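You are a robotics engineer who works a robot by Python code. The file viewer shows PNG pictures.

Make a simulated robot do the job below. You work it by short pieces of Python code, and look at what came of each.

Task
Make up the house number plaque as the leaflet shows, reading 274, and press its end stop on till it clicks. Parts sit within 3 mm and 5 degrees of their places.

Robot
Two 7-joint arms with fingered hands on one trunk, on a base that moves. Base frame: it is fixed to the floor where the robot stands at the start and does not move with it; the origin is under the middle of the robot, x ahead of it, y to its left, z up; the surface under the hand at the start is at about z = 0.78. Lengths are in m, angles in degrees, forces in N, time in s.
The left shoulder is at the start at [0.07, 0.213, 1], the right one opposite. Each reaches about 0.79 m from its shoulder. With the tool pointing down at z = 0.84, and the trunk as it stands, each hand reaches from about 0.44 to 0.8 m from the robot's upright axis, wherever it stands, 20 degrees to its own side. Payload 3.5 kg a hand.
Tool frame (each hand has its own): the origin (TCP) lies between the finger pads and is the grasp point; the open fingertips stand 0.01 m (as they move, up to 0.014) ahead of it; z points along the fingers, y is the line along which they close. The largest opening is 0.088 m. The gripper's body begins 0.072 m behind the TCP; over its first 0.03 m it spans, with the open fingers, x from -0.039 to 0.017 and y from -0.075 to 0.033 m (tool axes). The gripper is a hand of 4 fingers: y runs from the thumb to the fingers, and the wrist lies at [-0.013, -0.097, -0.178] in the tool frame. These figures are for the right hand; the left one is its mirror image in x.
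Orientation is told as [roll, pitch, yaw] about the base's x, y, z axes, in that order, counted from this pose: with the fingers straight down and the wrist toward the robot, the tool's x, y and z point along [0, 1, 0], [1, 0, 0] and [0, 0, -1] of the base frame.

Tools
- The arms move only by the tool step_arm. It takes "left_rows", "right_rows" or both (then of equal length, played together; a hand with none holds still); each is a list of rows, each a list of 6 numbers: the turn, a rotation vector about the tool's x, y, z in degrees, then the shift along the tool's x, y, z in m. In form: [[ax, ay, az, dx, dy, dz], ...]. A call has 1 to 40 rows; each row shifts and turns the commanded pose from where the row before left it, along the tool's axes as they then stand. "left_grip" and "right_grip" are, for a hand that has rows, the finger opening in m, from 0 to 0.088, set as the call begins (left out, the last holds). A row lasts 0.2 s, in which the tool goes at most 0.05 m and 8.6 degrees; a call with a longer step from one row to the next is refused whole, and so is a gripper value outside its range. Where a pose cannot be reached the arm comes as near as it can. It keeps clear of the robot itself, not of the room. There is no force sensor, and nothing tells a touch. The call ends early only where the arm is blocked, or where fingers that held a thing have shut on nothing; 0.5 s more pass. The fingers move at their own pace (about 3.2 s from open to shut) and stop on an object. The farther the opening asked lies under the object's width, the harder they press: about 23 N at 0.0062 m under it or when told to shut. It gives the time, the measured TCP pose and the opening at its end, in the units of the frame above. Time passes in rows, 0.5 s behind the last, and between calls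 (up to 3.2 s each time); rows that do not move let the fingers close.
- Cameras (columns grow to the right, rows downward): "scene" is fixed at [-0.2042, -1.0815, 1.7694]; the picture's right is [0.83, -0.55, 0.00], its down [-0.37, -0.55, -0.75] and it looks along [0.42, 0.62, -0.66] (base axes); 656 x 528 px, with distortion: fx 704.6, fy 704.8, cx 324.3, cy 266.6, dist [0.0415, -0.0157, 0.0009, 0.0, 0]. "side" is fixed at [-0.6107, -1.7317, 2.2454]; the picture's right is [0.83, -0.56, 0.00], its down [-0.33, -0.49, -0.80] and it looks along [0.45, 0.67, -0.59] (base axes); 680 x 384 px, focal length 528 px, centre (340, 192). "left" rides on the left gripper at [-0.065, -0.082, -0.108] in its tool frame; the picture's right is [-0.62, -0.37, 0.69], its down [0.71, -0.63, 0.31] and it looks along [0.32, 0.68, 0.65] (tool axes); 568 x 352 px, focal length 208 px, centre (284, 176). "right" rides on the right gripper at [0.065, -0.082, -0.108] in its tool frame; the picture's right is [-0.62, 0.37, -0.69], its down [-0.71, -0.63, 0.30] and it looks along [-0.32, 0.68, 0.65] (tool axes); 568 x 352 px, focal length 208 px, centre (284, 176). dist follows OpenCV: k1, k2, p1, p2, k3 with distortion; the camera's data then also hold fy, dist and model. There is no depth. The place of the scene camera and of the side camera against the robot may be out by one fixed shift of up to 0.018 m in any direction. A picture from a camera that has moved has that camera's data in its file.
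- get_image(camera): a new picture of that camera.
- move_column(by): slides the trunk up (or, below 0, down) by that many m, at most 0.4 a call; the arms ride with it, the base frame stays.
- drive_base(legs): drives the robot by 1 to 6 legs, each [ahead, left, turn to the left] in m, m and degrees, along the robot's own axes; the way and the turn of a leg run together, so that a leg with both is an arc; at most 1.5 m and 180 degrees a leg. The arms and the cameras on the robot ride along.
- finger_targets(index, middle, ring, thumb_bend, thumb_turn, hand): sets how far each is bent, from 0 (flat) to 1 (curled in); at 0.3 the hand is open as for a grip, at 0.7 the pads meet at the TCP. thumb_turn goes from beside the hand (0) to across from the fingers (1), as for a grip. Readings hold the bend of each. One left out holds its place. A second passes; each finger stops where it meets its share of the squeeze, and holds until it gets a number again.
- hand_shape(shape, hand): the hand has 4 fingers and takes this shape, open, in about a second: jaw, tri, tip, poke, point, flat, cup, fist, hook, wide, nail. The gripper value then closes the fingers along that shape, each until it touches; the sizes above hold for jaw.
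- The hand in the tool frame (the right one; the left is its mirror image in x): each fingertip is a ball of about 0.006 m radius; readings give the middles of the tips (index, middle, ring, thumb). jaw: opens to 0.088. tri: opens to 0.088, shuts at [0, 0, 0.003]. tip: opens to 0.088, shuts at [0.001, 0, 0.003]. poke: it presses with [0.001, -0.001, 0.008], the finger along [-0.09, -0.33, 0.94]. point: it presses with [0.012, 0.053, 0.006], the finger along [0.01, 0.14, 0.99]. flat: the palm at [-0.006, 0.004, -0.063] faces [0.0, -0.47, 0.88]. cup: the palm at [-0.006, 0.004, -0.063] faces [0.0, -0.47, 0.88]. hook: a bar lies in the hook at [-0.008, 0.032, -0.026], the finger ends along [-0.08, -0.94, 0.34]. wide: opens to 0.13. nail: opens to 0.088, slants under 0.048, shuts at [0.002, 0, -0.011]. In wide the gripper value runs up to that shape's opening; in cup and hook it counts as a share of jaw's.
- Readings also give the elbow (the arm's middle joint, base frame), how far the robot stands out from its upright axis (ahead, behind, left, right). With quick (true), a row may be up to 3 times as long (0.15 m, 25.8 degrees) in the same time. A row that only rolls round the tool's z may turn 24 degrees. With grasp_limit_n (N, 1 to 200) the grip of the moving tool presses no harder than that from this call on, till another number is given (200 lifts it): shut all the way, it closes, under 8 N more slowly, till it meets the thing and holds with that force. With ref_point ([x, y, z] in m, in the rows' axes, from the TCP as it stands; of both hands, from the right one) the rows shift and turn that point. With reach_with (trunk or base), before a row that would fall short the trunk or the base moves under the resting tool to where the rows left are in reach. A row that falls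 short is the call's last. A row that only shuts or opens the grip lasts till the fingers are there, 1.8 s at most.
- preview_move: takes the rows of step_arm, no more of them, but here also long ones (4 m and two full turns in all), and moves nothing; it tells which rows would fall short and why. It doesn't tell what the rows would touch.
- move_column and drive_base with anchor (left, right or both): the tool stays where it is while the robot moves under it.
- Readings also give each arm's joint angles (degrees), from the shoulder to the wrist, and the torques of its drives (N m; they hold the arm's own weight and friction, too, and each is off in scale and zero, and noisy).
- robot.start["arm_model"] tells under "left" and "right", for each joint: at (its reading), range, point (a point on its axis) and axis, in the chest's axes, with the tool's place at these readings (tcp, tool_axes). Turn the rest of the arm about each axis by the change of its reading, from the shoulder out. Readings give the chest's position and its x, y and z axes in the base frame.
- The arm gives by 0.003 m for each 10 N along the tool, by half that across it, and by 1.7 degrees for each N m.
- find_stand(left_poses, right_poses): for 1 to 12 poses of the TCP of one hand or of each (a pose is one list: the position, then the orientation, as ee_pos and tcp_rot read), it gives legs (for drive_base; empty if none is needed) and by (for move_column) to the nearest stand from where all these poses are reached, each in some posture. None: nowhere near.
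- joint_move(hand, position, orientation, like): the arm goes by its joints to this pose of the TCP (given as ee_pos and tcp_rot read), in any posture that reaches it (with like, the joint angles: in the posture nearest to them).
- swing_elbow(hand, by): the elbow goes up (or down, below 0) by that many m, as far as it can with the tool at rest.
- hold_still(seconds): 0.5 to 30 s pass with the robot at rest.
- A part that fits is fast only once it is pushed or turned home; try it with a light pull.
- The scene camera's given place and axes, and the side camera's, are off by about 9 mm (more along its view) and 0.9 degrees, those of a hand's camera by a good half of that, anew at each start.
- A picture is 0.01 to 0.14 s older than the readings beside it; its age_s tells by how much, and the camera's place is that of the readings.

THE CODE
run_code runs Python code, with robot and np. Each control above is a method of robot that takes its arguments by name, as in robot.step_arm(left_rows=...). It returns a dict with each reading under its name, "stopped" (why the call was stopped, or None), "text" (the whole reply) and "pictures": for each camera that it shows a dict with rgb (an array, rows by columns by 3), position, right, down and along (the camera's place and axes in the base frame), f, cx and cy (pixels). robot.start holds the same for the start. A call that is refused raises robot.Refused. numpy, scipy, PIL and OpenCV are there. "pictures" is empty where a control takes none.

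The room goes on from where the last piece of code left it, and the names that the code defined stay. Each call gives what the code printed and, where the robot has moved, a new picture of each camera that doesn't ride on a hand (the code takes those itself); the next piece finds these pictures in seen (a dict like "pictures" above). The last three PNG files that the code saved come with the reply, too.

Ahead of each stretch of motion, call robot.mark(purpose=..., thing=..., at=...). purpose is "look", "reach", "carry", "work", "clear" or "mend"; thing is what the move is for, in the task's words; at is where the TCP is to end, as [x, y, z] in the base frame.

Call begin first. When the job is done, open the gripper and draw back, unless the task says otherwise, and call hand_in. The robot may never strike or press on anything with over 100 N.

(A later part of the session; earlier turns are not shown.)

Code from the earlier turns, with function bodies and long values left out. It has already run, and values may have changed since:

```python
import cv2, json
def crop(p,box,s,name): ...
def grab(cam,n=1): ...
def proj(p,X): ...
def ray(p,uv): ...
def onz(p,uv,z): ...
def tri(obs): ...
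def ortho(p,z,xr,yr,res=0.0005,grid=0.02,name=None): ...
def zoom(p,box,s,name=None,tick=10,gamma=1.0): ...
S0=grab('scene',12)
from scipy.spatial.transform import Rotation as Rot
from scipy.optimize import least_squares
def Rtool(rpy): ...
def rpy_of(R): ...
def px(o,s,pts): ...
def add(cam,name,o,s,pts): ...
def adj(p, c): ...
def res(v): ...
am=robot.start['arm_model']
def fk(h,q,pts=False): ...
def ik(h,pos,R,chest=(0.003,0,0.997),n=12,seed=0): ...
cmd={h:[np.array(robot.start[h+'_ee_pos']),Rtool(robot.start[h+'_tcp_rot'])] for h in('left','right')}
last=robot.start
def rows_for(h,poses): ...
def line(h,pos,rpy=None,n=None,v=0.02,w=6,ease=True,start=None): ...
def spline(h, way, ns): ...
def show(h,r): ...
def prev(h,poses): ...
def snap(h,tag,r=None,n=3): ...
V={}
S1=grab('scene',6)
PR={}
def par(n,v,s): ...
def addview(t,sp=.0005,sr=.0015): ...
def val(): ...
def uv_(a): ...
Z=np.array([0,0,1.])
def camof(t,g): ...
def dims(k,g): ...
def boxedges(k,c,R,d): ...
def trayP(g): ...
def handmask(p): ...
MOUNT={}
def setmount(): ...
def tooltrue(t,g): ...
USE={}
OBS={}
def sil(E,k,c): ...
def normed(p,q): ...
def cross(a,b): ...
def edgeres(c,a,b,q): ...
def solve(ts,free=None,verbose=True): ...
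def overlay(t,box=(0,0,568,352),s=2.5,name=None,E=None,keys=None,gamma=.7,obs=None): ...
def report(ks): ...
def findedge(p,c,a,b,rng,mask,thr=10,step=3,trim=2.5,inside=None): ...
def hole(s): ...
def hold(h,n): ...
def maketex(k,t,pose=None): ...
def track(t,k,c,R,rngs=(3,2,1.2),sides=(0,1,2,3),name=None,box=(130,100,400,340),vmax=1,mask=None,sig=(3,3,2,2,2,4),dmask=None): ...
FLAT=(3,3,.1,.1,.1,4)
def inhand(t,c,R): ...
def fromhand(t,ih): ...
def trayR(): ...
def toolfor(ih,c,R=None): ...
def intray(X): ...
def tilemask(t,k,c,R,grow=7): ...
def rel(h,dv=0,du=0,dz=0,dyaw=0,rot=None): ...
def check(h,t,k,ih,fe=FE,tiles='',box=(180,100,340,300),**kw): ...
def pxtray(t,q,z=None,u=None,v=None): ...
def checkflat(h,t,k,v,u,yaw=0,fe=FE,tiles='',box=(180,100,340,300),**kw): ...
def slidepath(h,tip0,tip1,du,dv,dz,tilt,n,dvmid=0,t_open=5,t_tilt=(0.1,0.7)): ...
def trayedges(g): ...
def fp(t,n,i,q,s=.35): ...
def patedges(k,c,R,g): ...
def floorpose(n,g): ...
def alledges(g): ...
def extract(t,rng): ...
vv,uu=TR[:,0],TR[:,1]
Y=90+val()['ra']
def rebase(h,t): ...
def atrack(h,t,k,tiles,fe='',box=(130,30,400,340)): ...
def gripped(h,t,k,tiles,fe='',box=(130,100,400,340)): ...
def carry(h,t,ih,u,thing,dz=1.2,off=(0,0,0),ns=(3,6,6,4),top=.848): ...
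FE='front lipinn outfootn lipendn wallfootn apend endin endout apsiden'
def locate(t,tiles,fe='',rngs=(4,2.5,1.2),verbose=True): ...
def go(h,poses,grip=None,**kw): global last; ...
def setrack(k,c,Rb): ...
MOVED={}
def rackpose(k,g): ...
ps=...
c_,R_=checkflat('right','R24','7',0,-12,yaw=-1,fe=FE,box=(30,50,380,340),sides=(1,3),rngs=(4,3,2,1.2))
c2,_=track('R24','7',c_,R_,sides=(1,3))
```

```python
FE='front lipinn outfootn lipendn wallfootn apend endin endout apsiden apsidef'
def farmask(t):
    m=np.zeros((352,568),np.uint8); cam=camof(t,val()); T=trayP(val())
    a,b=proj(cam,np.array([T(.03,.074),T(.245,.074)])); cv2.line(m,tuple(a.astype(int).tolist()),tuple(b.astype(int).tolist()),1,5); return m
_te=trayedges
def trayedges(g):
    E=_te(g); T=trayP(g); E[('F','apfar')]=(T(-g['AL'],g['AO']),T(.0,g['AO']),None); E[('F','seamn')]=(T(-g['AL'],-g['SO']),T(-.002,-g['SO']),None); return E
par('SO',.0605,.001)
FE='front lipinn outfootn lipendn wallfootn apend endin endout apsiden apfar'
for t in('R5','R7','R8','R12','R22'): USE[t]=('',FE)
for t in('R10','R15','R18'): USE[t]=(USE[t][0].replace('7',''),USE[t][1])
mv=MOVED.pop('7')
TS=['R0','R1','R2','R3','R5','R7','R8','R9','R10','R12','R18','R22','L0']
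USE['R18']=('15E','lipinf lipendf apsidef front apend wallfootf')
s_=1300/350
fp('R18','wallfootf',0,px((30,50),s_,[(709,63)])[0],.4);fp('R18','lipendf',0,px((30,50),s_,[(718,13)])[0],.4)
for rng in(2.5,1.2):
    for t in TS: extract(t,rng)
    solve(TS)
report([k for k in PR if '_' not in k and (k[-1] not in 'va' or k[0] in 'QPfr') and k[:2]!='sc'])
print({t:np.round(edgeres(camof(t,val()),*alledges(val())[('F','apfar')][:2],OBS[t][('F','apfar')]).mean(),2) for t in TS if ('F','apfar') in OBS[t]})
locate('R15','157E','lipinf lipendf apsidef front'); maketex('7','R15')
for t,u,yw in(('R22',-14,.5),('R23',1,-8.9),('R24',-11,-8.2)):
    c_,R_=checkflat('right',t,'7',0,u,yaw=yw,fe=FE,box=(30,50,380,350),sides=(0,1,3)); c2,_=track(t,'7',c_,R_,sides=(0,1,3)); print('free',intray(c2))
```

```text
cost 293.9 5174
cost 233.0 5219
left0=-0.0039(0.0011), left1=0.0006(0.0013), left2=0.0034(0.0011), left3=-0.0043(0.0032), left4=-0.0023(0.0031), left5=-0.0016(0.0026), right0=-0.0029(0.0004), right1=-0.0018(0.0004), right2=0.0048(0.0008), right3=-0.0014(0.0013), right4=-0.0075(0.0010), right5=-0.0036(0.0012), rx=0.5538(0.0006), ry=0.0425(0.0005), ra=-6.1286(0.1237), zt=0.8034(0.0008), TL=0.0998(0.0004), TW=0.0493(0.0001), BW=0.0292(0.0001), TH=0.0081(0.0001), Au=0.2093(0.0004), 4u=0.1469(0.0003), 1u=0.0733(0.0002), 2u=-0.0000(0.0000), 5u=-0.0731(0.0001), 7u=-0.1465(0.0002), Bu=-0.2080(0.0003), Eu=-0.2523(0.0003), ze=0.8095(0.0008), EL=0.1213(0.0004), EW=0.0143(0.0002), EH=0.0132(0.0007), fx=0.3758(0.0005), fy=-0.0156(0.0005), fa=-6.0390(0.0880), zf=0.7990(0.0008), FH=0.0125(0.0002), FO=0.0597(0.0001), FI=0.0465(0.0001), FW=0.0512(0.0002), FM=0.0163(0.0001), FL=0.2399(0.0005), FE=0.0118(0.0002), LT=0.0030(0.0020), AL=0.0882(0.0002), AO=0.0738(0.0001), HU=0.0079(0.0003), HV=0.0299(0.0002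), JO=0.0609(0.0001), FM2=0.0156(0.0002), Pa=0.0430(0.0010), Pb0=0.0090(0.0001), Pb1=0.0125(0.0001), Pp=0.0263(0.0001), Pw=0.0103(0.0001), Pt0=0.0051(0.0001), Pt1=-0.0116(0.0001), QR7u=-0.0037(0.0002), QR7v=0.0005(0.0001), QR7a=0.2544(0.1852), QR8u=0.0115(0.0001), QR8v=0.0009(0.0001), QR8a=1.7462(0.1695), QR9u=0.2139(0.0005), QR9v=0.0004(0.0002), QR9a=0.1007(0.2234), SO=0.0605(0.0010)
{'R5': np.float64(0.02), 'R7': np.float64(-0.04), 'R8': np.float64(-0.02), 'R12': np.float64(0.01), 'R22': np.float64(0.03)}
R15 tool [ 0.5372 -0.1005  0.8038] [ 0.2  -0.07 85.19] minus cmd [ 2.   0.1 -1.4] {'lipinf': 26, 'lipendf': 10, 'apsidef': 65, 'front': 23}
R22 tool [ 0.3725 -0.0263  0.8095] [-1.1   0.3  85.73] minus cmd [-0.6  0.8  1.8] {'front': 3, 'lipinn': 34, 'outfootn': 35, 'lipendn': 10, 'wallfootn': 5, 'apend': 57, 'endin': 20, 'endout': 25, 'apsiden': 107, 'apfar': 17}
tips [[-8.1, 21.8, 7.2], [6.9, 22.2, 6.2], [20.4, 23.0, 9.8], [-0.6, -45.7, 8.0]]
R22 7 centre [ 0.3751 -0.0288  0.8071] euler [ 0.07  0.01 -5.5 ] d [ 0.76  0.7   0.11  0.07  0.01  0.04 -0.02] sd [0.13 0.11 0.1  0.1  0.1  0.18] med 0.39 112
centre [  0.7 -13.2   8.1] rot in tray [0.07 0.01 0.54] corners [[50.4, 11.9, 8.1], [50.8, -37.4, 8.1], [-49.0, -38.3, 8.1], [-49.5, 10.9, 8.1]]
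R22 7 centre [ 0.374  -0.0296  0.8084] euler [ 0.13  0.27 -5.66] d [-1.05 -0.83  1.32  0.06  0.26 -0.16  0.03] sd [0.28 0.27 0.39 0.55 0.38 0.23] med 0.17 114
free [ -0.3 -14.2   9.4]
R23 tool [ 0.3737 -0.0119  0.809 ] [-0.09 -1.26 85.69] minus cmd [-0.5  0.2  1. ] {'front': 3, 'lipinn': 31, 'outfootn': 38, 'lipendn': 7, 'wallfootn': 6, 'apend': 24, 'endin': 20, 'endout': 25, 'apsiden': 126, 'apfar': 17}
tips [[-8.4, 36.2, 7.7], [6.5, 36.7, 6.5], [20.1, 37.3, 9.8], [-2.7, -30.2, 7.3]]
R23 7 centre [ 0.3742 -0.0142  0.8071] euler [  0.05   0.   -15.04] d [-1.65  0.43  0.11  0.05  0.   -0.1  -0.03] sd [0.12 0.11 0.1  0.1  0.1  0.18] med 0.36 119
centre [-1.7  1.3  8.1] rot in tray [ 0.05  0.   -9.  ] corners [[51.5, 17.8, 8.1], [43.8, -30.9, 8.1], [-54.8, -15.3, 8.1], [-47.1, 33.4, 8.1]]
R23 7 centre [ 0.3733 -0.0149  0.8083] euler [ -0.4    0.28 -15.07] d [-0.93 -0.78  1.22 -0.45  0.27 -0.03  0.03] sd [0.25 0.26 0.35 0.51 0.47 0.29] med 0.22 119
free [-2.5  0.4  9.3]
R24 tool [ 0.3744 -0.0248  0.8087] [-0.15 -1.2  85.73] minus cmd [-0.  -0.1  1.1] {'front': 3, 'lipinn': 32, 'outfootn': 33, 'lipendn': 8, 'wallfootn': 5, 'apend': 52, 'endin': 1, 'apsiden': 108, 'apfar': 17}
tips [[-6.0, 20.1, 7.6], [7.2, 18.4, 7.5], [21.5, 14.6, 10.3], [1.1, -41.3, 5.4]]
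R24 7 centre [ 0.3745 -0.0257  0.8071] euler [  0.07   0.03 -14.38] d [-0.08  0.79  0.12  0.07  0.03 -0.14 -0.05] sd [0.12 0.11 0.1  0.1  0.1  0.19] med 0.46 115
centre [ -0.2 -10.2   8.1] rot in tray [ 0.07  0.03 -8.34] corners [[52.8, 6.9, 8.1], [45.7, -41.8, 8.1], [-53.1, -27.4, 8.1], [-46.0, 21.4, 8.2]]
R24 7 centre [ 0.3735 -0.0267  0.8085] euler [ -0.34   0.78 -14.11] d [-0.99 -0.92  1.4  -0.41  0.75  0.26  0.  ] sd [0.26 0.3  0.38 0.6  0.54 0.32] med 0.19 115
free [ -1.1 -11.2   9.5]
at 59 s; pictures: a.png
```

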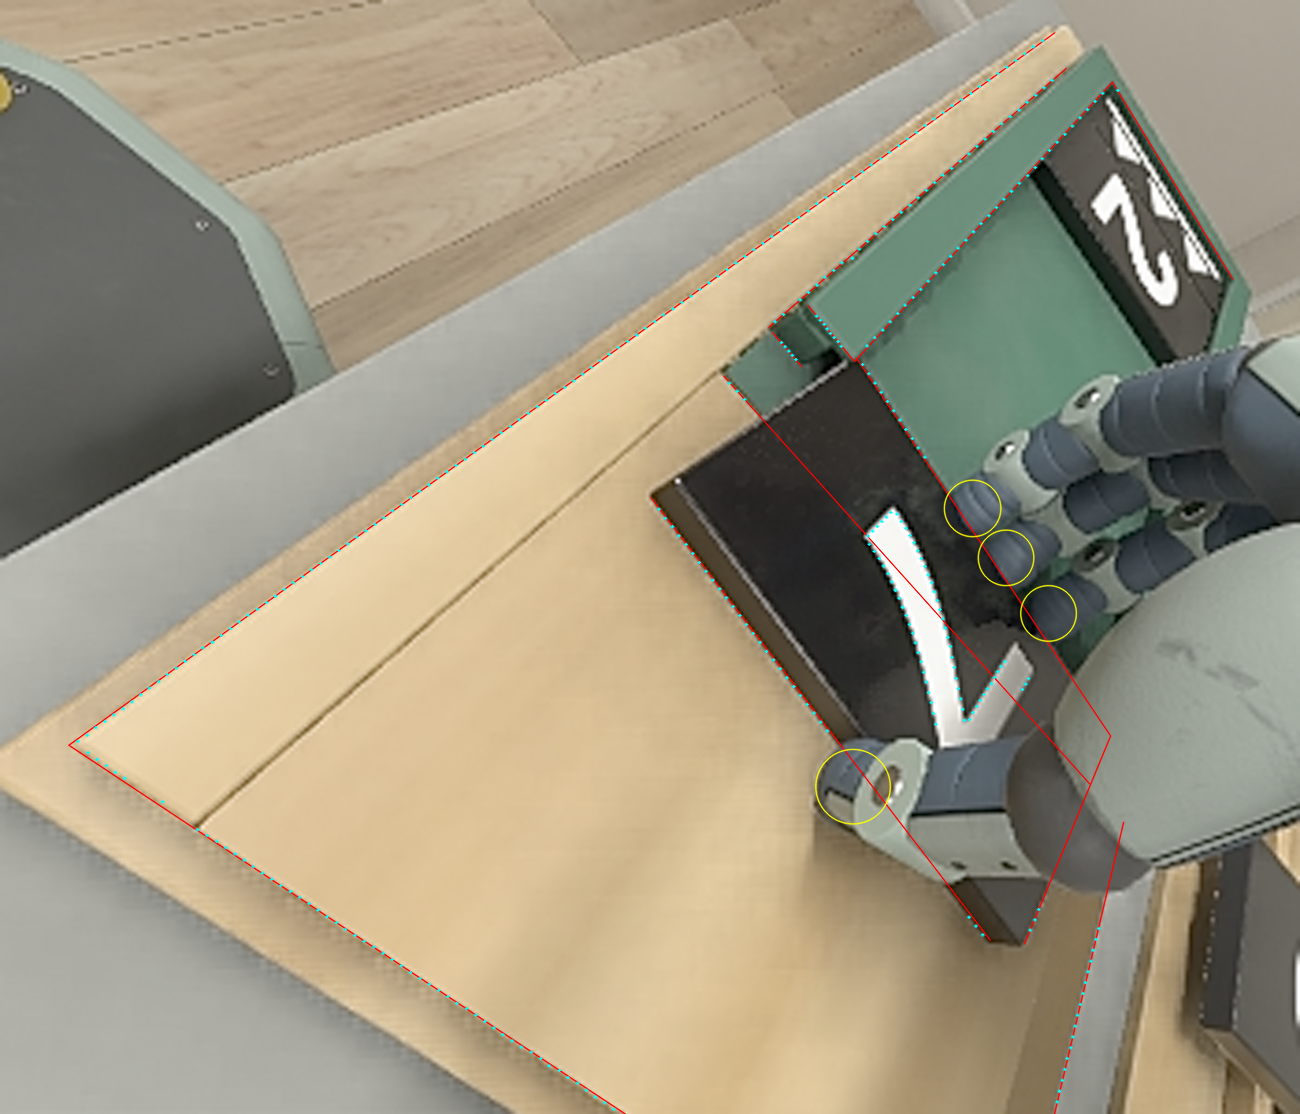

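```python
def bycorner(h,P0,steps,dz=0):
    # P0: world point riding with the hand; steps: (dv,du,dyaw) of that point
    p,R=cmd[h]; out=[]
    for st in steps:
        dv,du,dy=st[:3]; z=st[3] if len(st)>3 else dz
        Q=Rot.from_euler('z',dy,degrees=True).as_matrix(); out.append((P0+.001*(vv*dv+uu*du+Z*z)+Q@(p-P0),Q@R))
    return out
TR=trayR(); vv,uu=TR[:,0],TR[:,1]; T=trayP(val())
st=[(-47.8,20.5,-6.3),(-49.4,20.2,-4.2),(-50.2,20.5,-2.8),(-50.3,23,-1.5),(-50.1,27,-.5),(-50,31,0)]
ps=bycorner('right',T(.0214,-.046,.008),[(v+46,u-21.4,y+8.3) for v,u,y in st],dz=.4)
robot.mark(purpose='mend',thing='tile 7',at=ps[-1][0].tolist())
go('right',ps)
c_,R_=checkflat('right','R25','7',0,6,yaw=0,fe=FE,box=(30,50,380,350),sides=(0,1,3),rngs=(4,3,2,1.2))
```

```text
t 61.0 stopped None | pos [0.3759, -0.0072, 0.8099] rot [-0.2, -1.5, 93.8] open 0.0453
  cmd [ 0.3761 -0.0082  0.8081] [-0.08 -1.38 93.72] err mm [-0.2  1.   1.8]
  tips [[0.0057, 0.0275, 0.003], [-0.0085, 0.0274, 0.0028], [-0.0227, 0.0232, 0.0], [-0.0005, -0.0321, 0.0037]] bend [0.5, 0.52, 0.55, 0.48, 1.0]
  q [135.2, 20.6, 36.5, 121.5, 0.6, -18.1, -80.4] tau [10.57, 0.21, 4.2, -2.59, -1.35, 0.06, 0.13] chest [0.0033, -0.0003, 0.9987]
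R25 tool [ 0.3755 -0.0078  0.8091] [-0.2  -1.42 93.66] minus cmd [-0.6  0.4  1. ] {'front': 3, 'lipinn': 29, 'outfootn': 35, 'lipendn': 5, 'wallfootn': 5, 'apend': 38, 'apsiden': 117, 'apfar': 16}
tips [[-11.3, 33.9, 7.8], [2.7, 36.2, 8.0], [17.4, 34.4, 10.7], [4.8, -23.8, 5.6]]
R25 7 centre [ 0.3763 -0.0091  0.8071] euler [ 0.07  0.02 -5.64] d [-0.08  0.47  0.11  0.07  0.02  0.4  -0.05] sd [0.13 0.12 0.1  0.1  0.1  0.21] med 0.47 108
centre [-0.1  6.5  8.1] rot in tray [0.07 0.02 0.4 ] corners [[49.6, 31.4, 8.1], [50.0, -17.8, 8.1], [-49.9, -18.5, 8.1], [-50.2, 30.7, 8.2]]
at 61 s; pictures: scene, side, a.png
```

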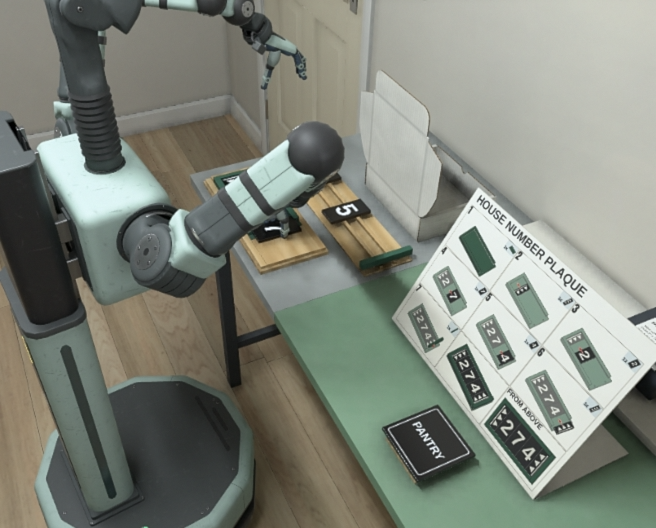

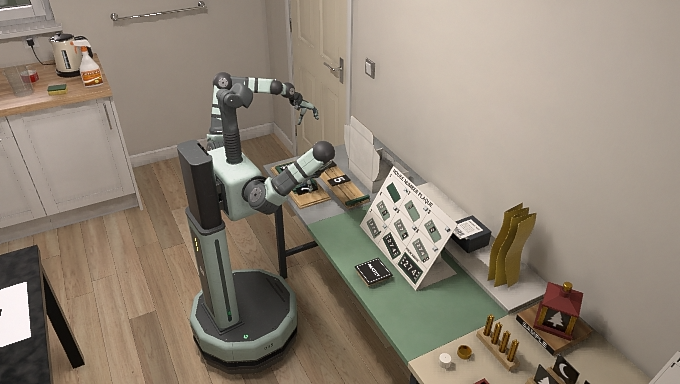

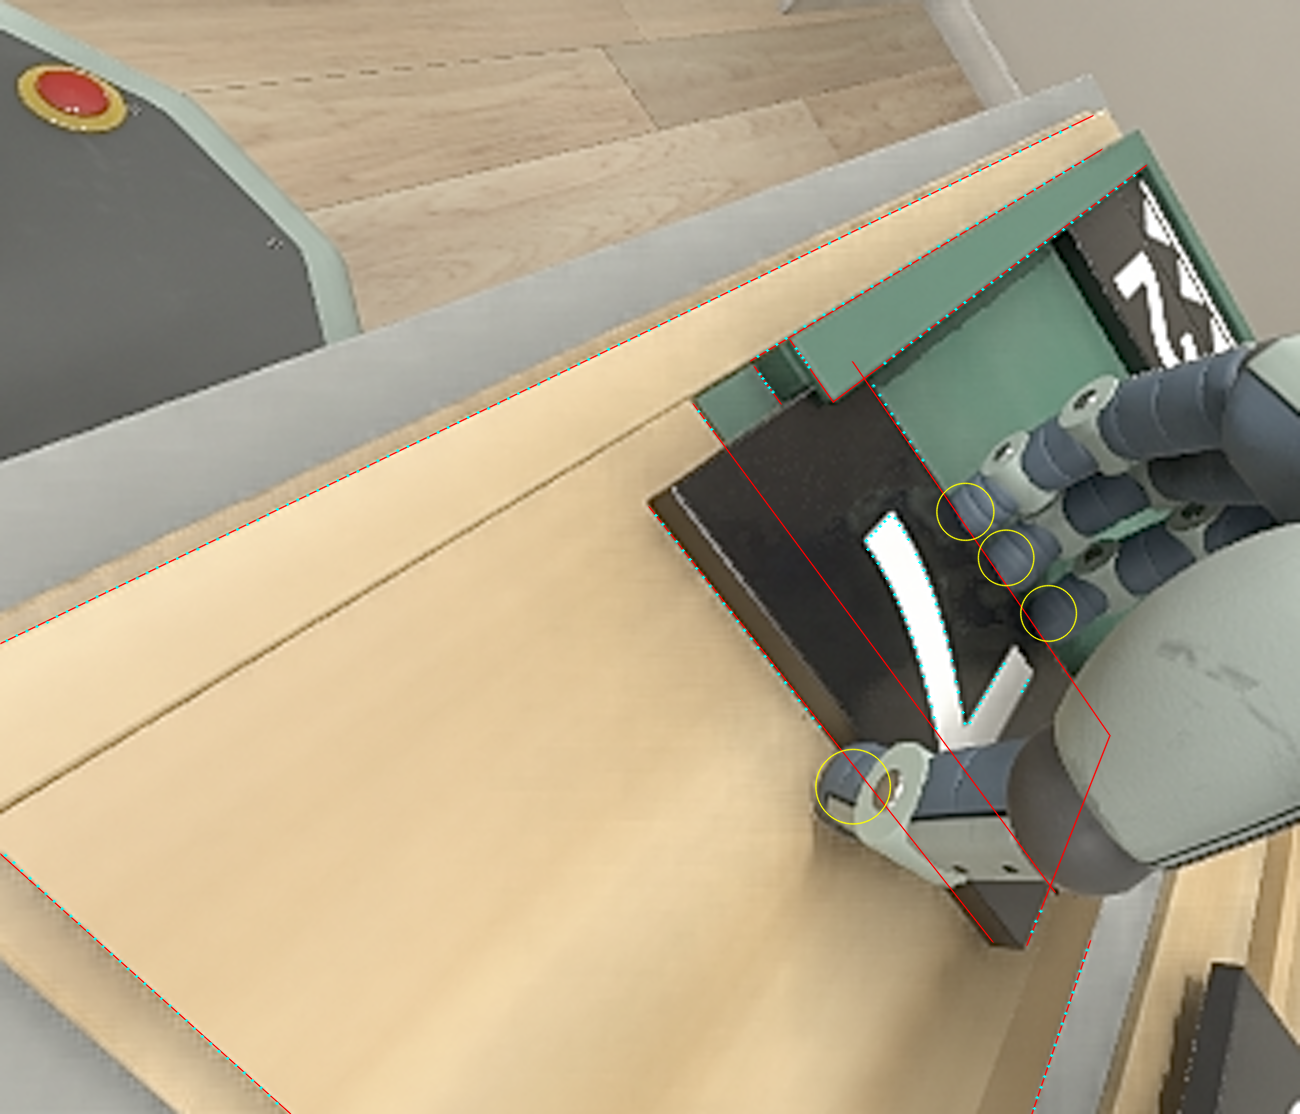

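```python
path=slidepath('right',np.array([0,-.032,.0027]),np.array([0,-.037,.0025]),116.3,-4,.7,9.5,14,dvmid=-3,t_open=6,t_tilt=(.2,.7))
robot.mark(purpose='work',thing='tile 7',at=path[-1][0].tolist())
go('right',path,grip=0.061)
c_,R_=checkflat('right','R26','7',.3,123.5,fe='lipinn outfootn endin endout apsiden',box=(30,60,400,330),sides=(1,))
c2,_=track('R26','2',T(.173,0,.008),trayR(),sig=FLAT,sides=()); print(intray(c2))
snap('left','L3');zoom(V['L3'],(408,222,568,352),7,'b.png',gamma=.55);
```

```text
t 64.3 stopped None | pos [0.3844, 0.1125, 0.8155] rot [-1.8, -10.4, 93.8] open 0.0612
  cmd [0.3839 0.1118 0.8147] [ -1.71 -10.74  93.89] err mm [0.5 0.7 0.8]
  tips [[0.0052, 0.0355, 0.003], [-0.0084, 0.036, 0.0029], [-0.0231, 0.0361, 0.0003], [-0.0005, -0.039, 0.0019]] bend [0.42, 0.42, 0.43, 0.42, 0.99]
  q [125.2, 8.9, 47.5, 110.6, -3.0, -10.7, -73.4] tau [11.72, 2.04, 4.76, -2.85, -1.34, 0.25, 0.16] chest [0.0025, 0.0003, 0.9996]
R26 tool [0.3834 0.1125 0.815 ] [ -1.7  -10.41  93.95] minus cmd [-0.5  0.8  0.4] {'lipinn': 86, 'outfootn': 105, 'endin': 9, 'endout': 14, 'apsiden': 99}
tips [[-17.1, 162.3, 19.4], [-3.8, 165.0, 19.9], [10.7, 167.1, 23.0], [1.2, 90.9, 7.2]]
R26 7 centre [0.3885 0.1061 0.8071] euler [ 0.04 -0.01 -5.27] d [-0.52 -1.08  0.07  0.04 -0.01  0.77 -0.02] sd [0.14 0.14 0.1  0.1  0.1  0.25] med 0.32 91
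centre [ -0.1 122.4   8.1] rot in tray [ 0.04 -0.01  0.77] corners [[49.5, 147.7, 8.1], [50.1, 98.4, 8.1], [-49.7, 97.1, 8.0], [-50.3, 146.3, 8.1]]
R26 2 centre [0.3949 0.1568 0.807 ] euler [ 0.   -0.   -5.92] d [ 0.96  0.33  0.    0.   -0.    0.12 -0.03] sd [0.43 0.85 0.1  0.1  0.1  3.84] med 0.09 17
[  0.9 173.4   8. ]
at 64 s; pictures: scene, side, a.png, b.png
```

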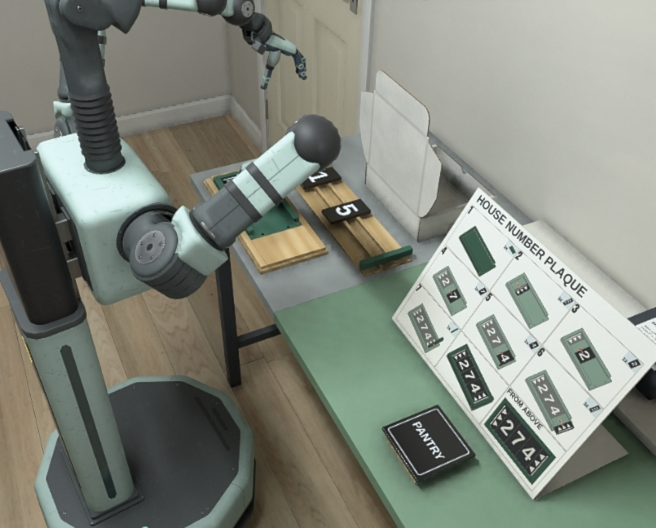

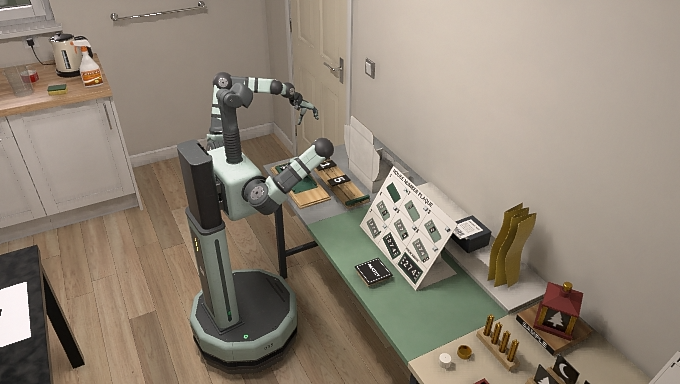

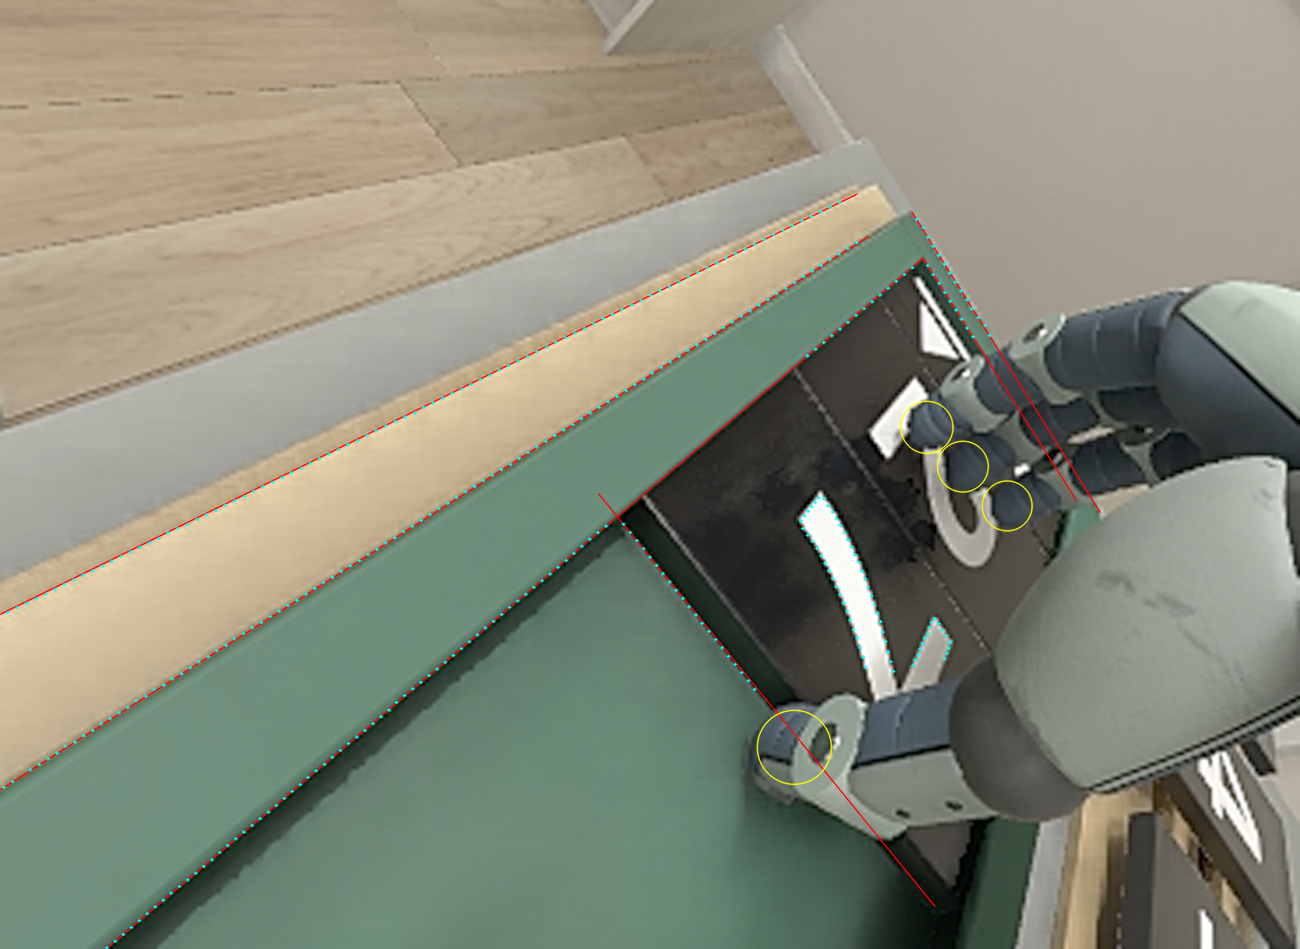

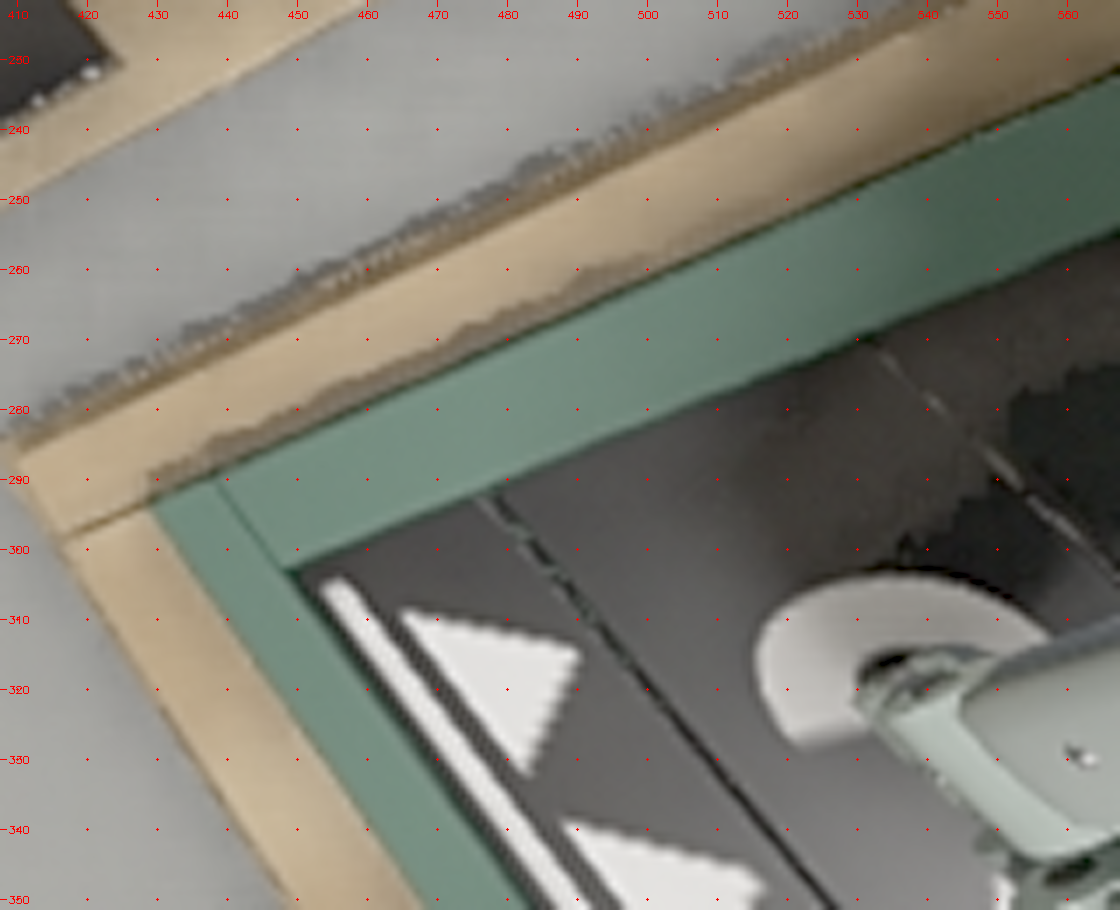

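```python
extract('S0',1.5); solve(['S0'],[f'scene{i}' for i in range(6)]); g=val(); Sc=camof('S0',g)
TLf,_=tri([(Sc,(477.8,187)),(camof('R0',g),(354,297))]); BLf=onz(Sc,(392,319),0.782); print(TLf,_,BLf)
cE,RE=rackpose('E',g); print(cE)
def segd(p,a,b): t=np.clip((p-a)@(b-a)/((b-a)@(b-a)),0,1); return np.linalg.norm(p-a-t*(b-a))
def ikn(h,pos,R,q0,chest=np.array([.006,.001,.996])):
    lo,hi=np.array(am[h]['range']).T
    def f(q):
        p,Rr=fk(h,q); return np.r_[(p+chest-pos)*1000,Rot.from_matrix(Rr@R.T).as_rotvec()*300,.02*(q-q0)]
    s=least_squares(f,np.clip(q0,lo+.1,hi-.1),bounds=(lo,hi)); return s.x,fk(h,s.x,True)+chest
q0=np.array([126.7,31.2,27.5,88.6,4.1,-43.8,-93.6])
for nm,pos,pit in(('B',np.array([.529,-.164,.803]),0),('E',cE,0),('E',cE,6),('Eup',cE+Z*.03,0)):
    q,P_=ikn('right',pos,Rtool([0,pit,85]),q0); print(nm,pit,np.round(q),np.round(P_[4:],3).tolist(),[round(segd(p,BLf,TLf),3) for p in P_[3:]])
c4_,_=rackpose('4',g); cA,_=rackpose('A',g); YL=Y-180; print(c4_,cA)
cmd['left']=[np.array([.5233,.2038,1.0192]),Rtool([.1,.2,0])]
for nm,pos,yw in(('4',c4_,YL),('Arev',cA,Y),('apron',T(-.02,0,.01),YL),('E',cE,YL)):
    print(nm,ik('left',pos,Rtool([0,0,yw]),n=4))
zoom(S1,(190,0,330,100),8,'a.png'); zoom(S0,(290,0,440,120),8,'b.png');
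```

```text
cost 76.5 128
[ 0.59772544 -0.36909415  1.04442368] [array([-0.7,  0.8]), array([ 1. , -0.8])] [ 0.44298318 -0.3492833   0.782     ]
[ 0.52668718 -0.20832517  0.80950567]
B 0 [127.  31.  27.  88.   4. -45. -94.] [[0.48, -0.285, 1.024], [0.533, -0.262, 0.981], [0.536, -0.229, 0.937]] [np.float64(0.304), np.float64(0.121), np.float64(0.104), np.float64(0.132)]
E 0 [129.  35.  23.  87.   4. -49. -98.] [[0.475, -0.323, 1.03], [0.531, -0.306, 0.987], [0.534, -0.273, 0.943]] [np.float64(0.317), np.float64(0.107), np.float64(0.064), np.float64(0.088)]
E 6 [131.  30.  21.  87.   7. -48. -98.] [[0.478, -0.301, 1.041], [0.533, -0.287, 0.996], [0.535, -0.259, 0.949]] [np.float64(0.32), np.float64(0.12), np.float64(0.083), np.float64(0.103)]
Eup 0 [133.  35.  23.  87.   5. -52. -97.] [[0.472, -0.322, 1.057], [0.531, -0.306, 1.017], [0.534, -0.273, 0.973]] [np.float64(0.331), np.float64(0.122), np.float64(0.074), np.float64(0.092)]
[0.56938826 0.18861586 0.8033589 ] [0.57622121 0.2505934  0.8033589 ]
4 (np.float64(0.0), array([117.,  23.,  19.,  64., -19., -64., -89.]))
Arev (np.float64(0.009), array([121.,  -6.,  18.,  70.,  66., -35.,  50.]))
apron (np.float64(0.0), array([119.,  23.,  62., 116.,  26., -18., -84.]))
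E (np.float64(1.292), array([105., -23.,  45.,  36.,   7., -54., -74.]))
at 64 s; pictures: a.png, b.png
```

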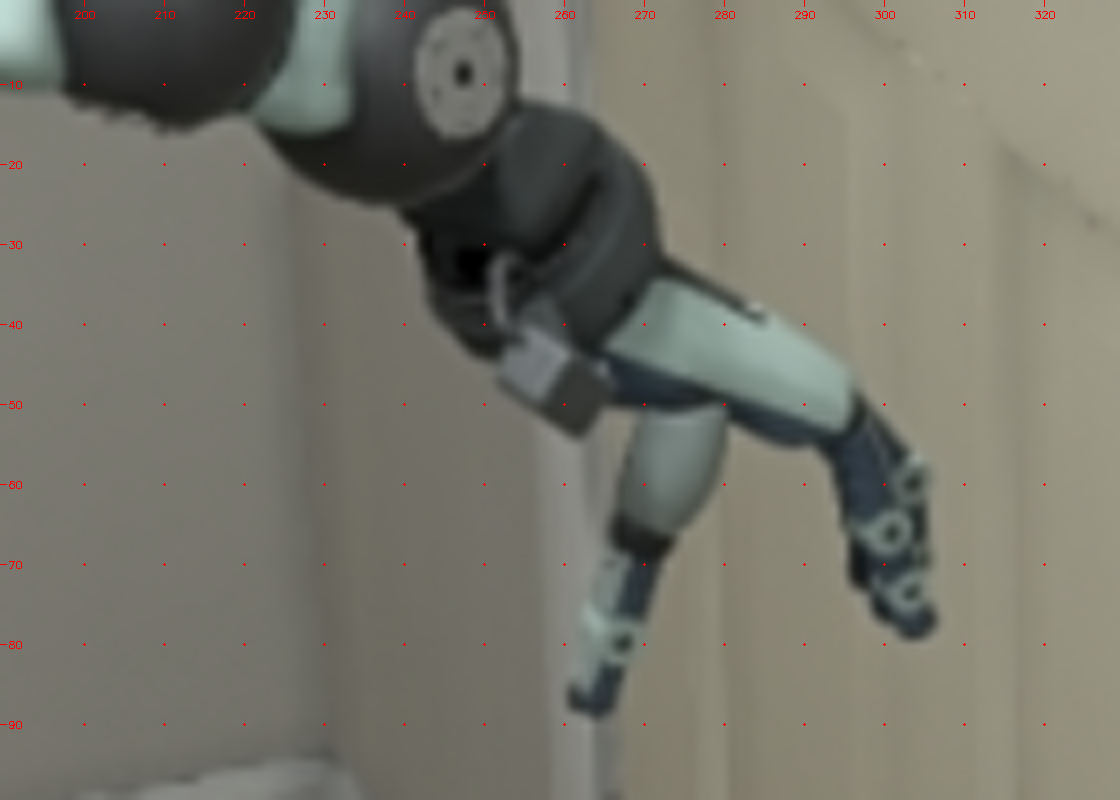

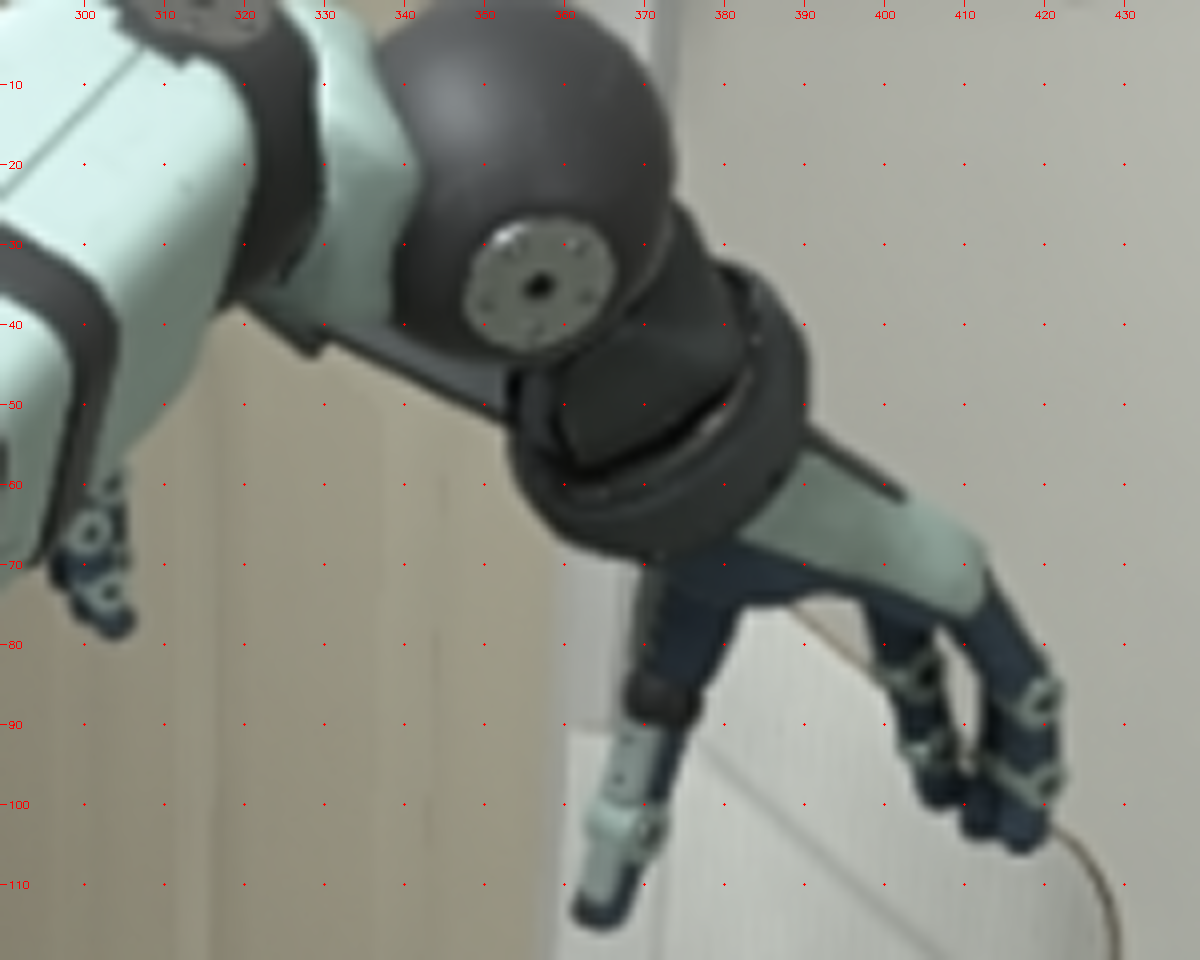

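```python
def go2(pl,pr,gl=None,gr=None,**kw):
    global last
    a={'left_rows':rows_for('left',pl),'right_rows':rows_for('right',pr)}
    if gl is not None: a['left_grip']=gl
    if gr is not None: a['right_grip']=gr
    r=robot.step_arm(**a,**kw); cmd['left']=list(pl[-1]); cmd['right']=list(pr[-1]); last=r; show('left',r); show('right',r)
    if r['stopped']:
        for h in cmd: cmd[h]=[np.array(r[h+'_ee_pos']),Rtool(r[h+'_tcp_rot'])]
        raise RuntimeError(r['stopped'])
rebase('right','R26'); p_=cmd['right'][0]; a=p_-uu*.012+Z*.02+vv*.003
pr=spline('right',[[*a,-1.5,-9.5,93],[.45,-.05,.868,0,-4,89],[.521,-.204,.862,0,0,85.3]],[3,7,10])
pl=spline('left',[[.54,.198,.955,0,0,-50],[.566,.188,.852,0,0,YL-1.2]],[10,10])
prev('left',pl);prev('right',pr)
robot.mark(purpose='reach',thing='tile 4',at=[.567,.187,.804])
go2(pl,pr,0.063,0.032)
snap('left','L4');snap('right','R27')
locate('L4','A415','lipinf lipoutf apsidef',rngs=(5,3,1.5)); locate('R27','15E','lipinf lipendf apsidef front apend wallfootf')
overlay('L4',name='a.png');overlay('R27',name='b.png');
```

```text
max step 6.7 0.014 20
every row is in reach
left fingertips at the last pose, as now bent (base frame): [[0.554, 0.14, 0.851], [0.568, 0.137, 0.85], [0.582, 0.135, 0.853], [0.572, 0.237, 0.851]]
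max step 1.2 0.03 20
every row is in reach
right fingertips at the last pose, as now bent (base frame): [[0.52, -0.168, 0.858], [0.534, -0.169, 0.858], [0.548, -0.171, 0.861], [0.519, -0.243, 0.859]]
t 69.5 stopped None | pos [0.5654, 0.1875, 0.8528] rot [0.1, -0.3, -97.1] open 0.0638
  cmd [0.566 0.188 0.852] [  0.     0.   -97.32] err mm [-0.6 -0.5  0.8]
  tips [[-0.0048, 0.0368, 0.0039], [0.0092, 0.0375, 0.0028], [0.0229, 0.0381, 0.0], [0.0, -0.04, 0.0022]] bend [0.41, 0.41, 0.42, 0.41, 0.99]
  q [124.1, 24.6, 21.9, 67.3, -12.3, -67.7, -91.3] tau [15.79, -1.82, 3.41, -4.32, -0.71, -0.05, 0.1] chest [0.0051, 0.0005, 0.9988]
t 69.5 stopped None | pos [0.5217, -0.2044, 0.8613] rot [0.1, 0.0, 85.3] open 0.0321
  cmd [ 0.521 -0.204  0.862] [ 0.   0.  85.3] err mm [ 0.7 -0.4 -0.7]
  tips [[0.0046, 0.0218, 0.0027], [-0.0087, 0.0221, 0.003], [-0.0227, 0.0229, -0.0001], [0.0, -0.022, 0.0029]] bend [0.55, 0.55, 0.55, 0.55, 1.0]
  q [136.9, 33.2, 20.7, 88.0, 1.7, -53.9, -93.0] tau [12.41, -3.51, 3.95, -4.17, -0.91, -0.05, 0.14] chest [0.0051, 0.0005, 0.9988]
L4 tool [0.5644 0.189  0.8535] [  0.15   0.33 -97.2 ] minus cmd [-1.6  1.   1.5] {'lipinf': 51, 'lipoutf': 58, 'apsidef': 66}
R27 tool [ 0.5218 -0.2052  0.8614] [ 0.07 -0.06 85.11] minus cmd [ 0.8 -1.2 -0.6] {'lipinf': 17, 'lipendf': 5, 'apsidef': 36, 'front': 28, 'apend': 45, 'wallfootf': 2}
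at 69 s; pictures: scene, side, a.png, b.png
```

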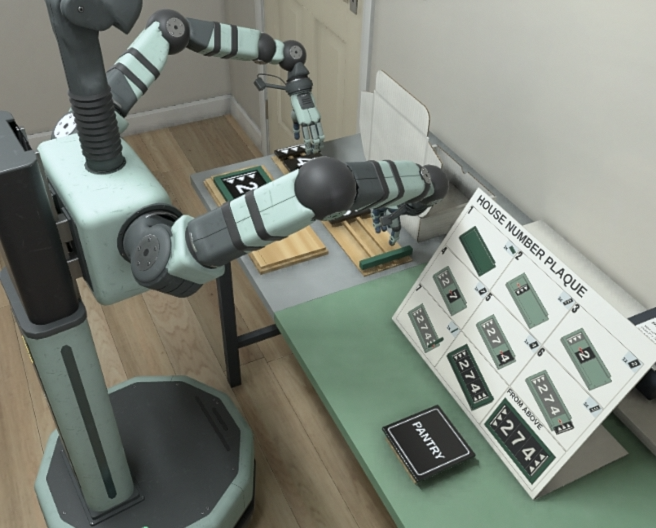

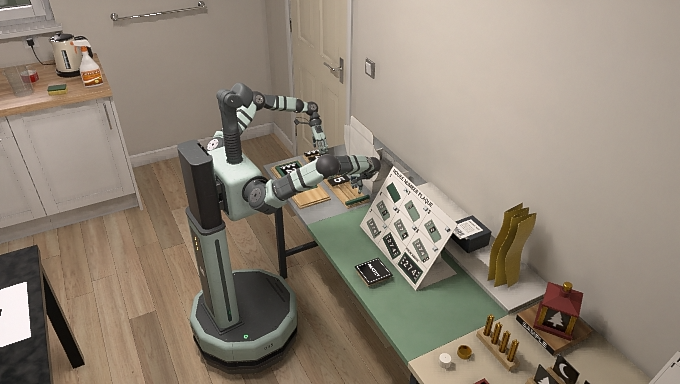

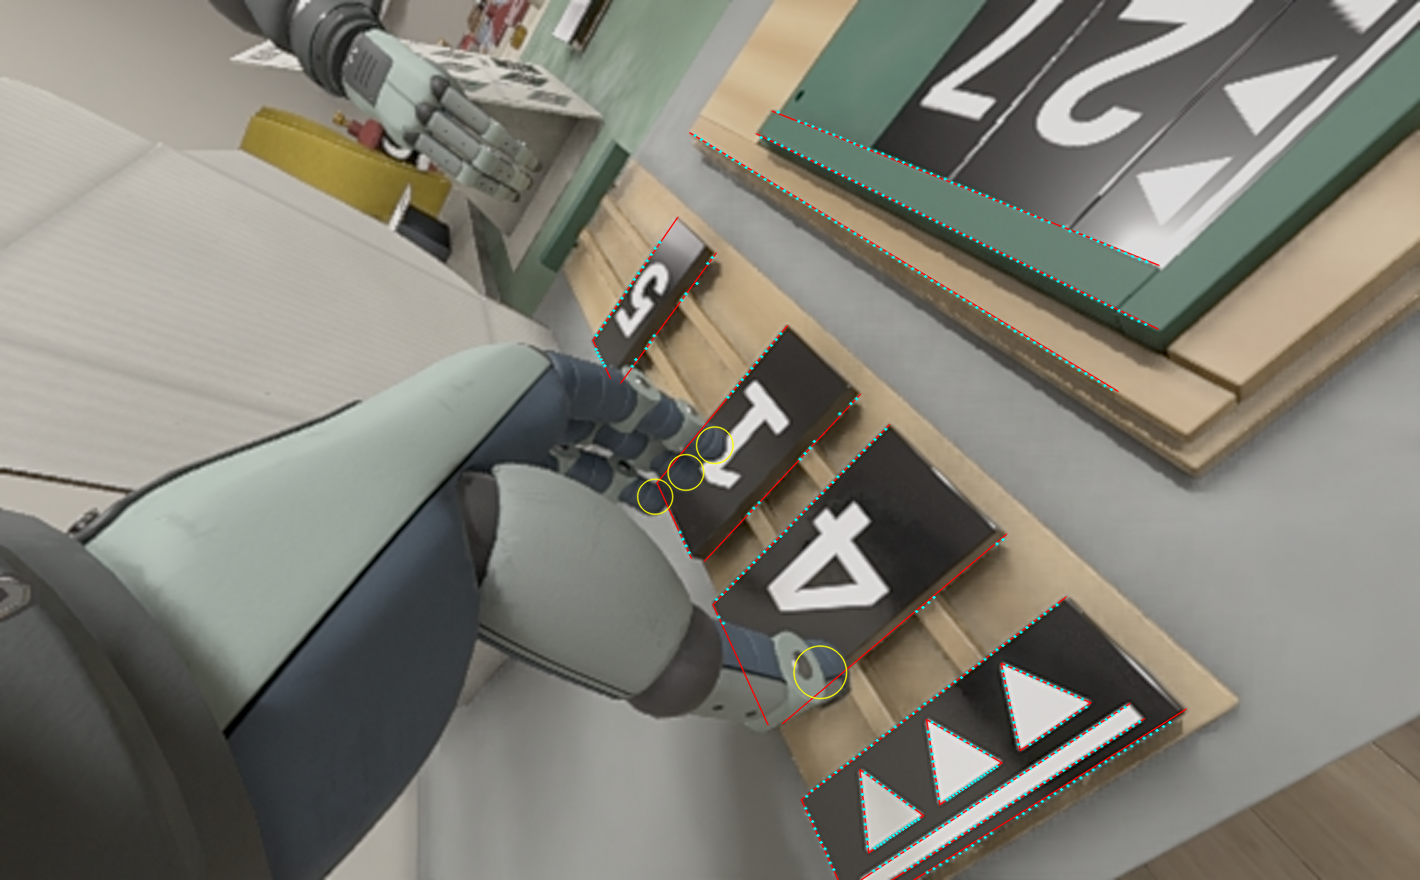

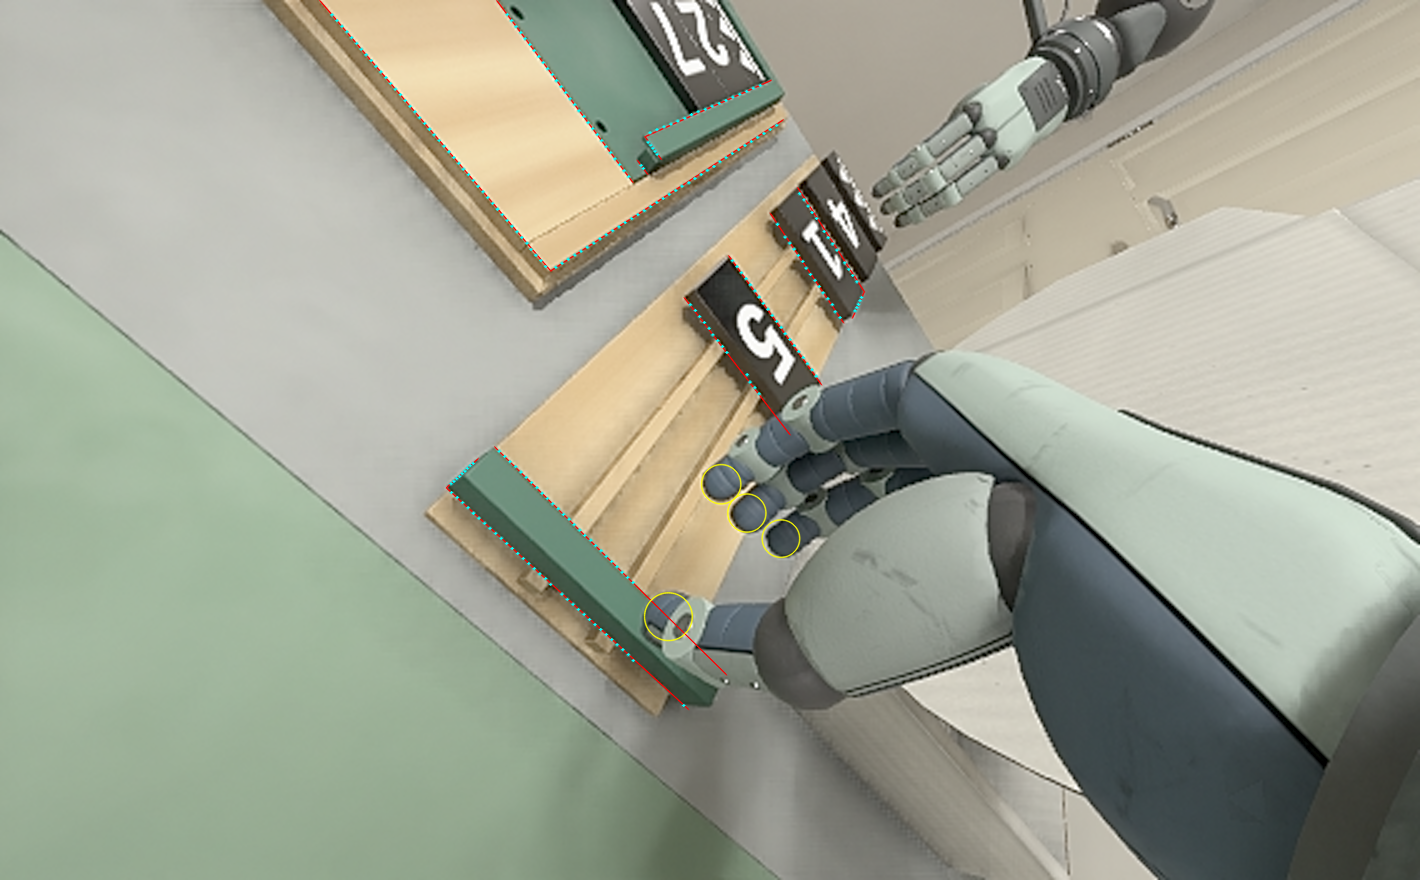

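```python
setmount(); print(MOUNT)
USE['L4']=('A415','lipinf lipoutf apsidef endin apend'); TS+=['L4','R27']
_ex=extract
def extract(t,rng):
    _ex(t,rng)
    if t[0]=='L' and t!='L0': OBS[t].pop(('A','b',3),None)
for rng in(1.8,1.2):
    for t in('L4','R27','L0'): extract(t,rng)
    solve(TS)
report([k for k in PR if '_' not in k and (k[-1] not in 'va' or k[0] in 'A4Efr') and k[:2]!='sc' and k[0] not in 'PQ'])
for t in('L0','L4','R27'):
    p0,R=tooltrue(t,val()); print(t,'true-cmd',np.round((p0-V[t]['cmd'][0])*1000,1),'true-read',np.round((p0-V[t]['tcp'])*1000,1),np.round(rpy_of(R),2))
overlay('L0',(220,130,380,320),6,'a.png');overlay('L4',(220,130,500,352),4.5,'b.png');zoom(V['L4'],(200,40,280,130),11,'c.png');
```

```text
{'left': (array([-0.06515839, -0.08270386, -0.10844168]), array([[-0.62028612,  0.71474917,  0.323077  ],
       [-0.36838036, -0.62909614,  0.6844954 ],
       [ 0.69248902,  0.30556778,  0.65351916]])), 'right': (array([ 0.06555008, -0.08220772, -0.10839657]), array([[-0.62021899, -0.71416585, -0.32449276],
       [ 0.36798618, -0.63021742,  0.68367549],
       [-0.69275867,  0.30461967,  0.65367597]]))}
cost 272.8 6072
cost 268.1 6058
left0=-0.0053(0.0007), left1=-0.0009(0.0007), left2=0.0035(0.0007), left3=-0.0099(0.0019), left4=0.0022(0.0017), left5=-0.0006(0.0016), right0=-0.0027(0.0004), right1=-0.0016(0.0004), right2=0.0043(0.0007), right3=-0.0008(0.0012), right4=-0.0076(0.0009), right5=-0.0037(0.0011), rx=0.5536(0.0005), ry=0.0423(0.0004), ra=-6.0839(0.1124), zt=0.8038(0.0007), TL=0.0996(0.0003), TW=0.0493(0.0001), BW=0.0292(0.0001), TH=0.0081(0.0001), Au=0.2091(0.0003), Av=-0.0002(0.0004), Aa=0.0387(0.1112), 4u=0.1470(0.0002), 4v=-0.0003(0.0003), 4a=-0.0993(0.1676), 1u=0.0733(0.0001), 2u=-0.0000(0.0000), 5u=-0.0731(0.0001), 7u=-0.1465(0.0002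), Bu=-0.2079(0.0002), Eu=-0.2522(0.0003), Ev=-0.0002(0.0004), Ea=-0.0310(0.1085), ze=0.8101(0.0007), EL=0.1211(0.0004), EW=0.0143(0.0002), EH=0.0136(0.0006), fx=0.3757(0.0004), fy=-0.0159(0.0004), fa=-6.0098(0.0750), zf=0.7995(0.0007), FH=0.0125(0.0002), FO=0.0596(0.0001), FI=0.0464(0.0001), FW=0.0511(0.0001), FM=0.0163(0.0001), FL=0.2399(0.0004), FE=0.0119(0.0002), LT=0.0030(0.0020), AL=0.0882(0.0001), AO=0.0738(0.0001), HU=0.0078(0.0003), HV=0.0299(0.0002), JO=0.0608(0.0001), FM2=0.0156(0.0002), SO=0.0605(0.0010)
L0 true-cmd [0.1 0.6 1. ] true-read [0.1 0.6 1. ] [0.05 0.06 0.06]
L4 true-cmd [-1.9  0.6  0.9] true-read [-1.3  1.1  0.1] [  0.16  -0.12 -97.18]
R27 true-cmd [ 1.3 -1.2 -0.5] true-read [ 0.6 -0.8  0.2] [ 0.06 -0.02 85.14]
at 69 s; pictures: a.png, b.png, c.png
```

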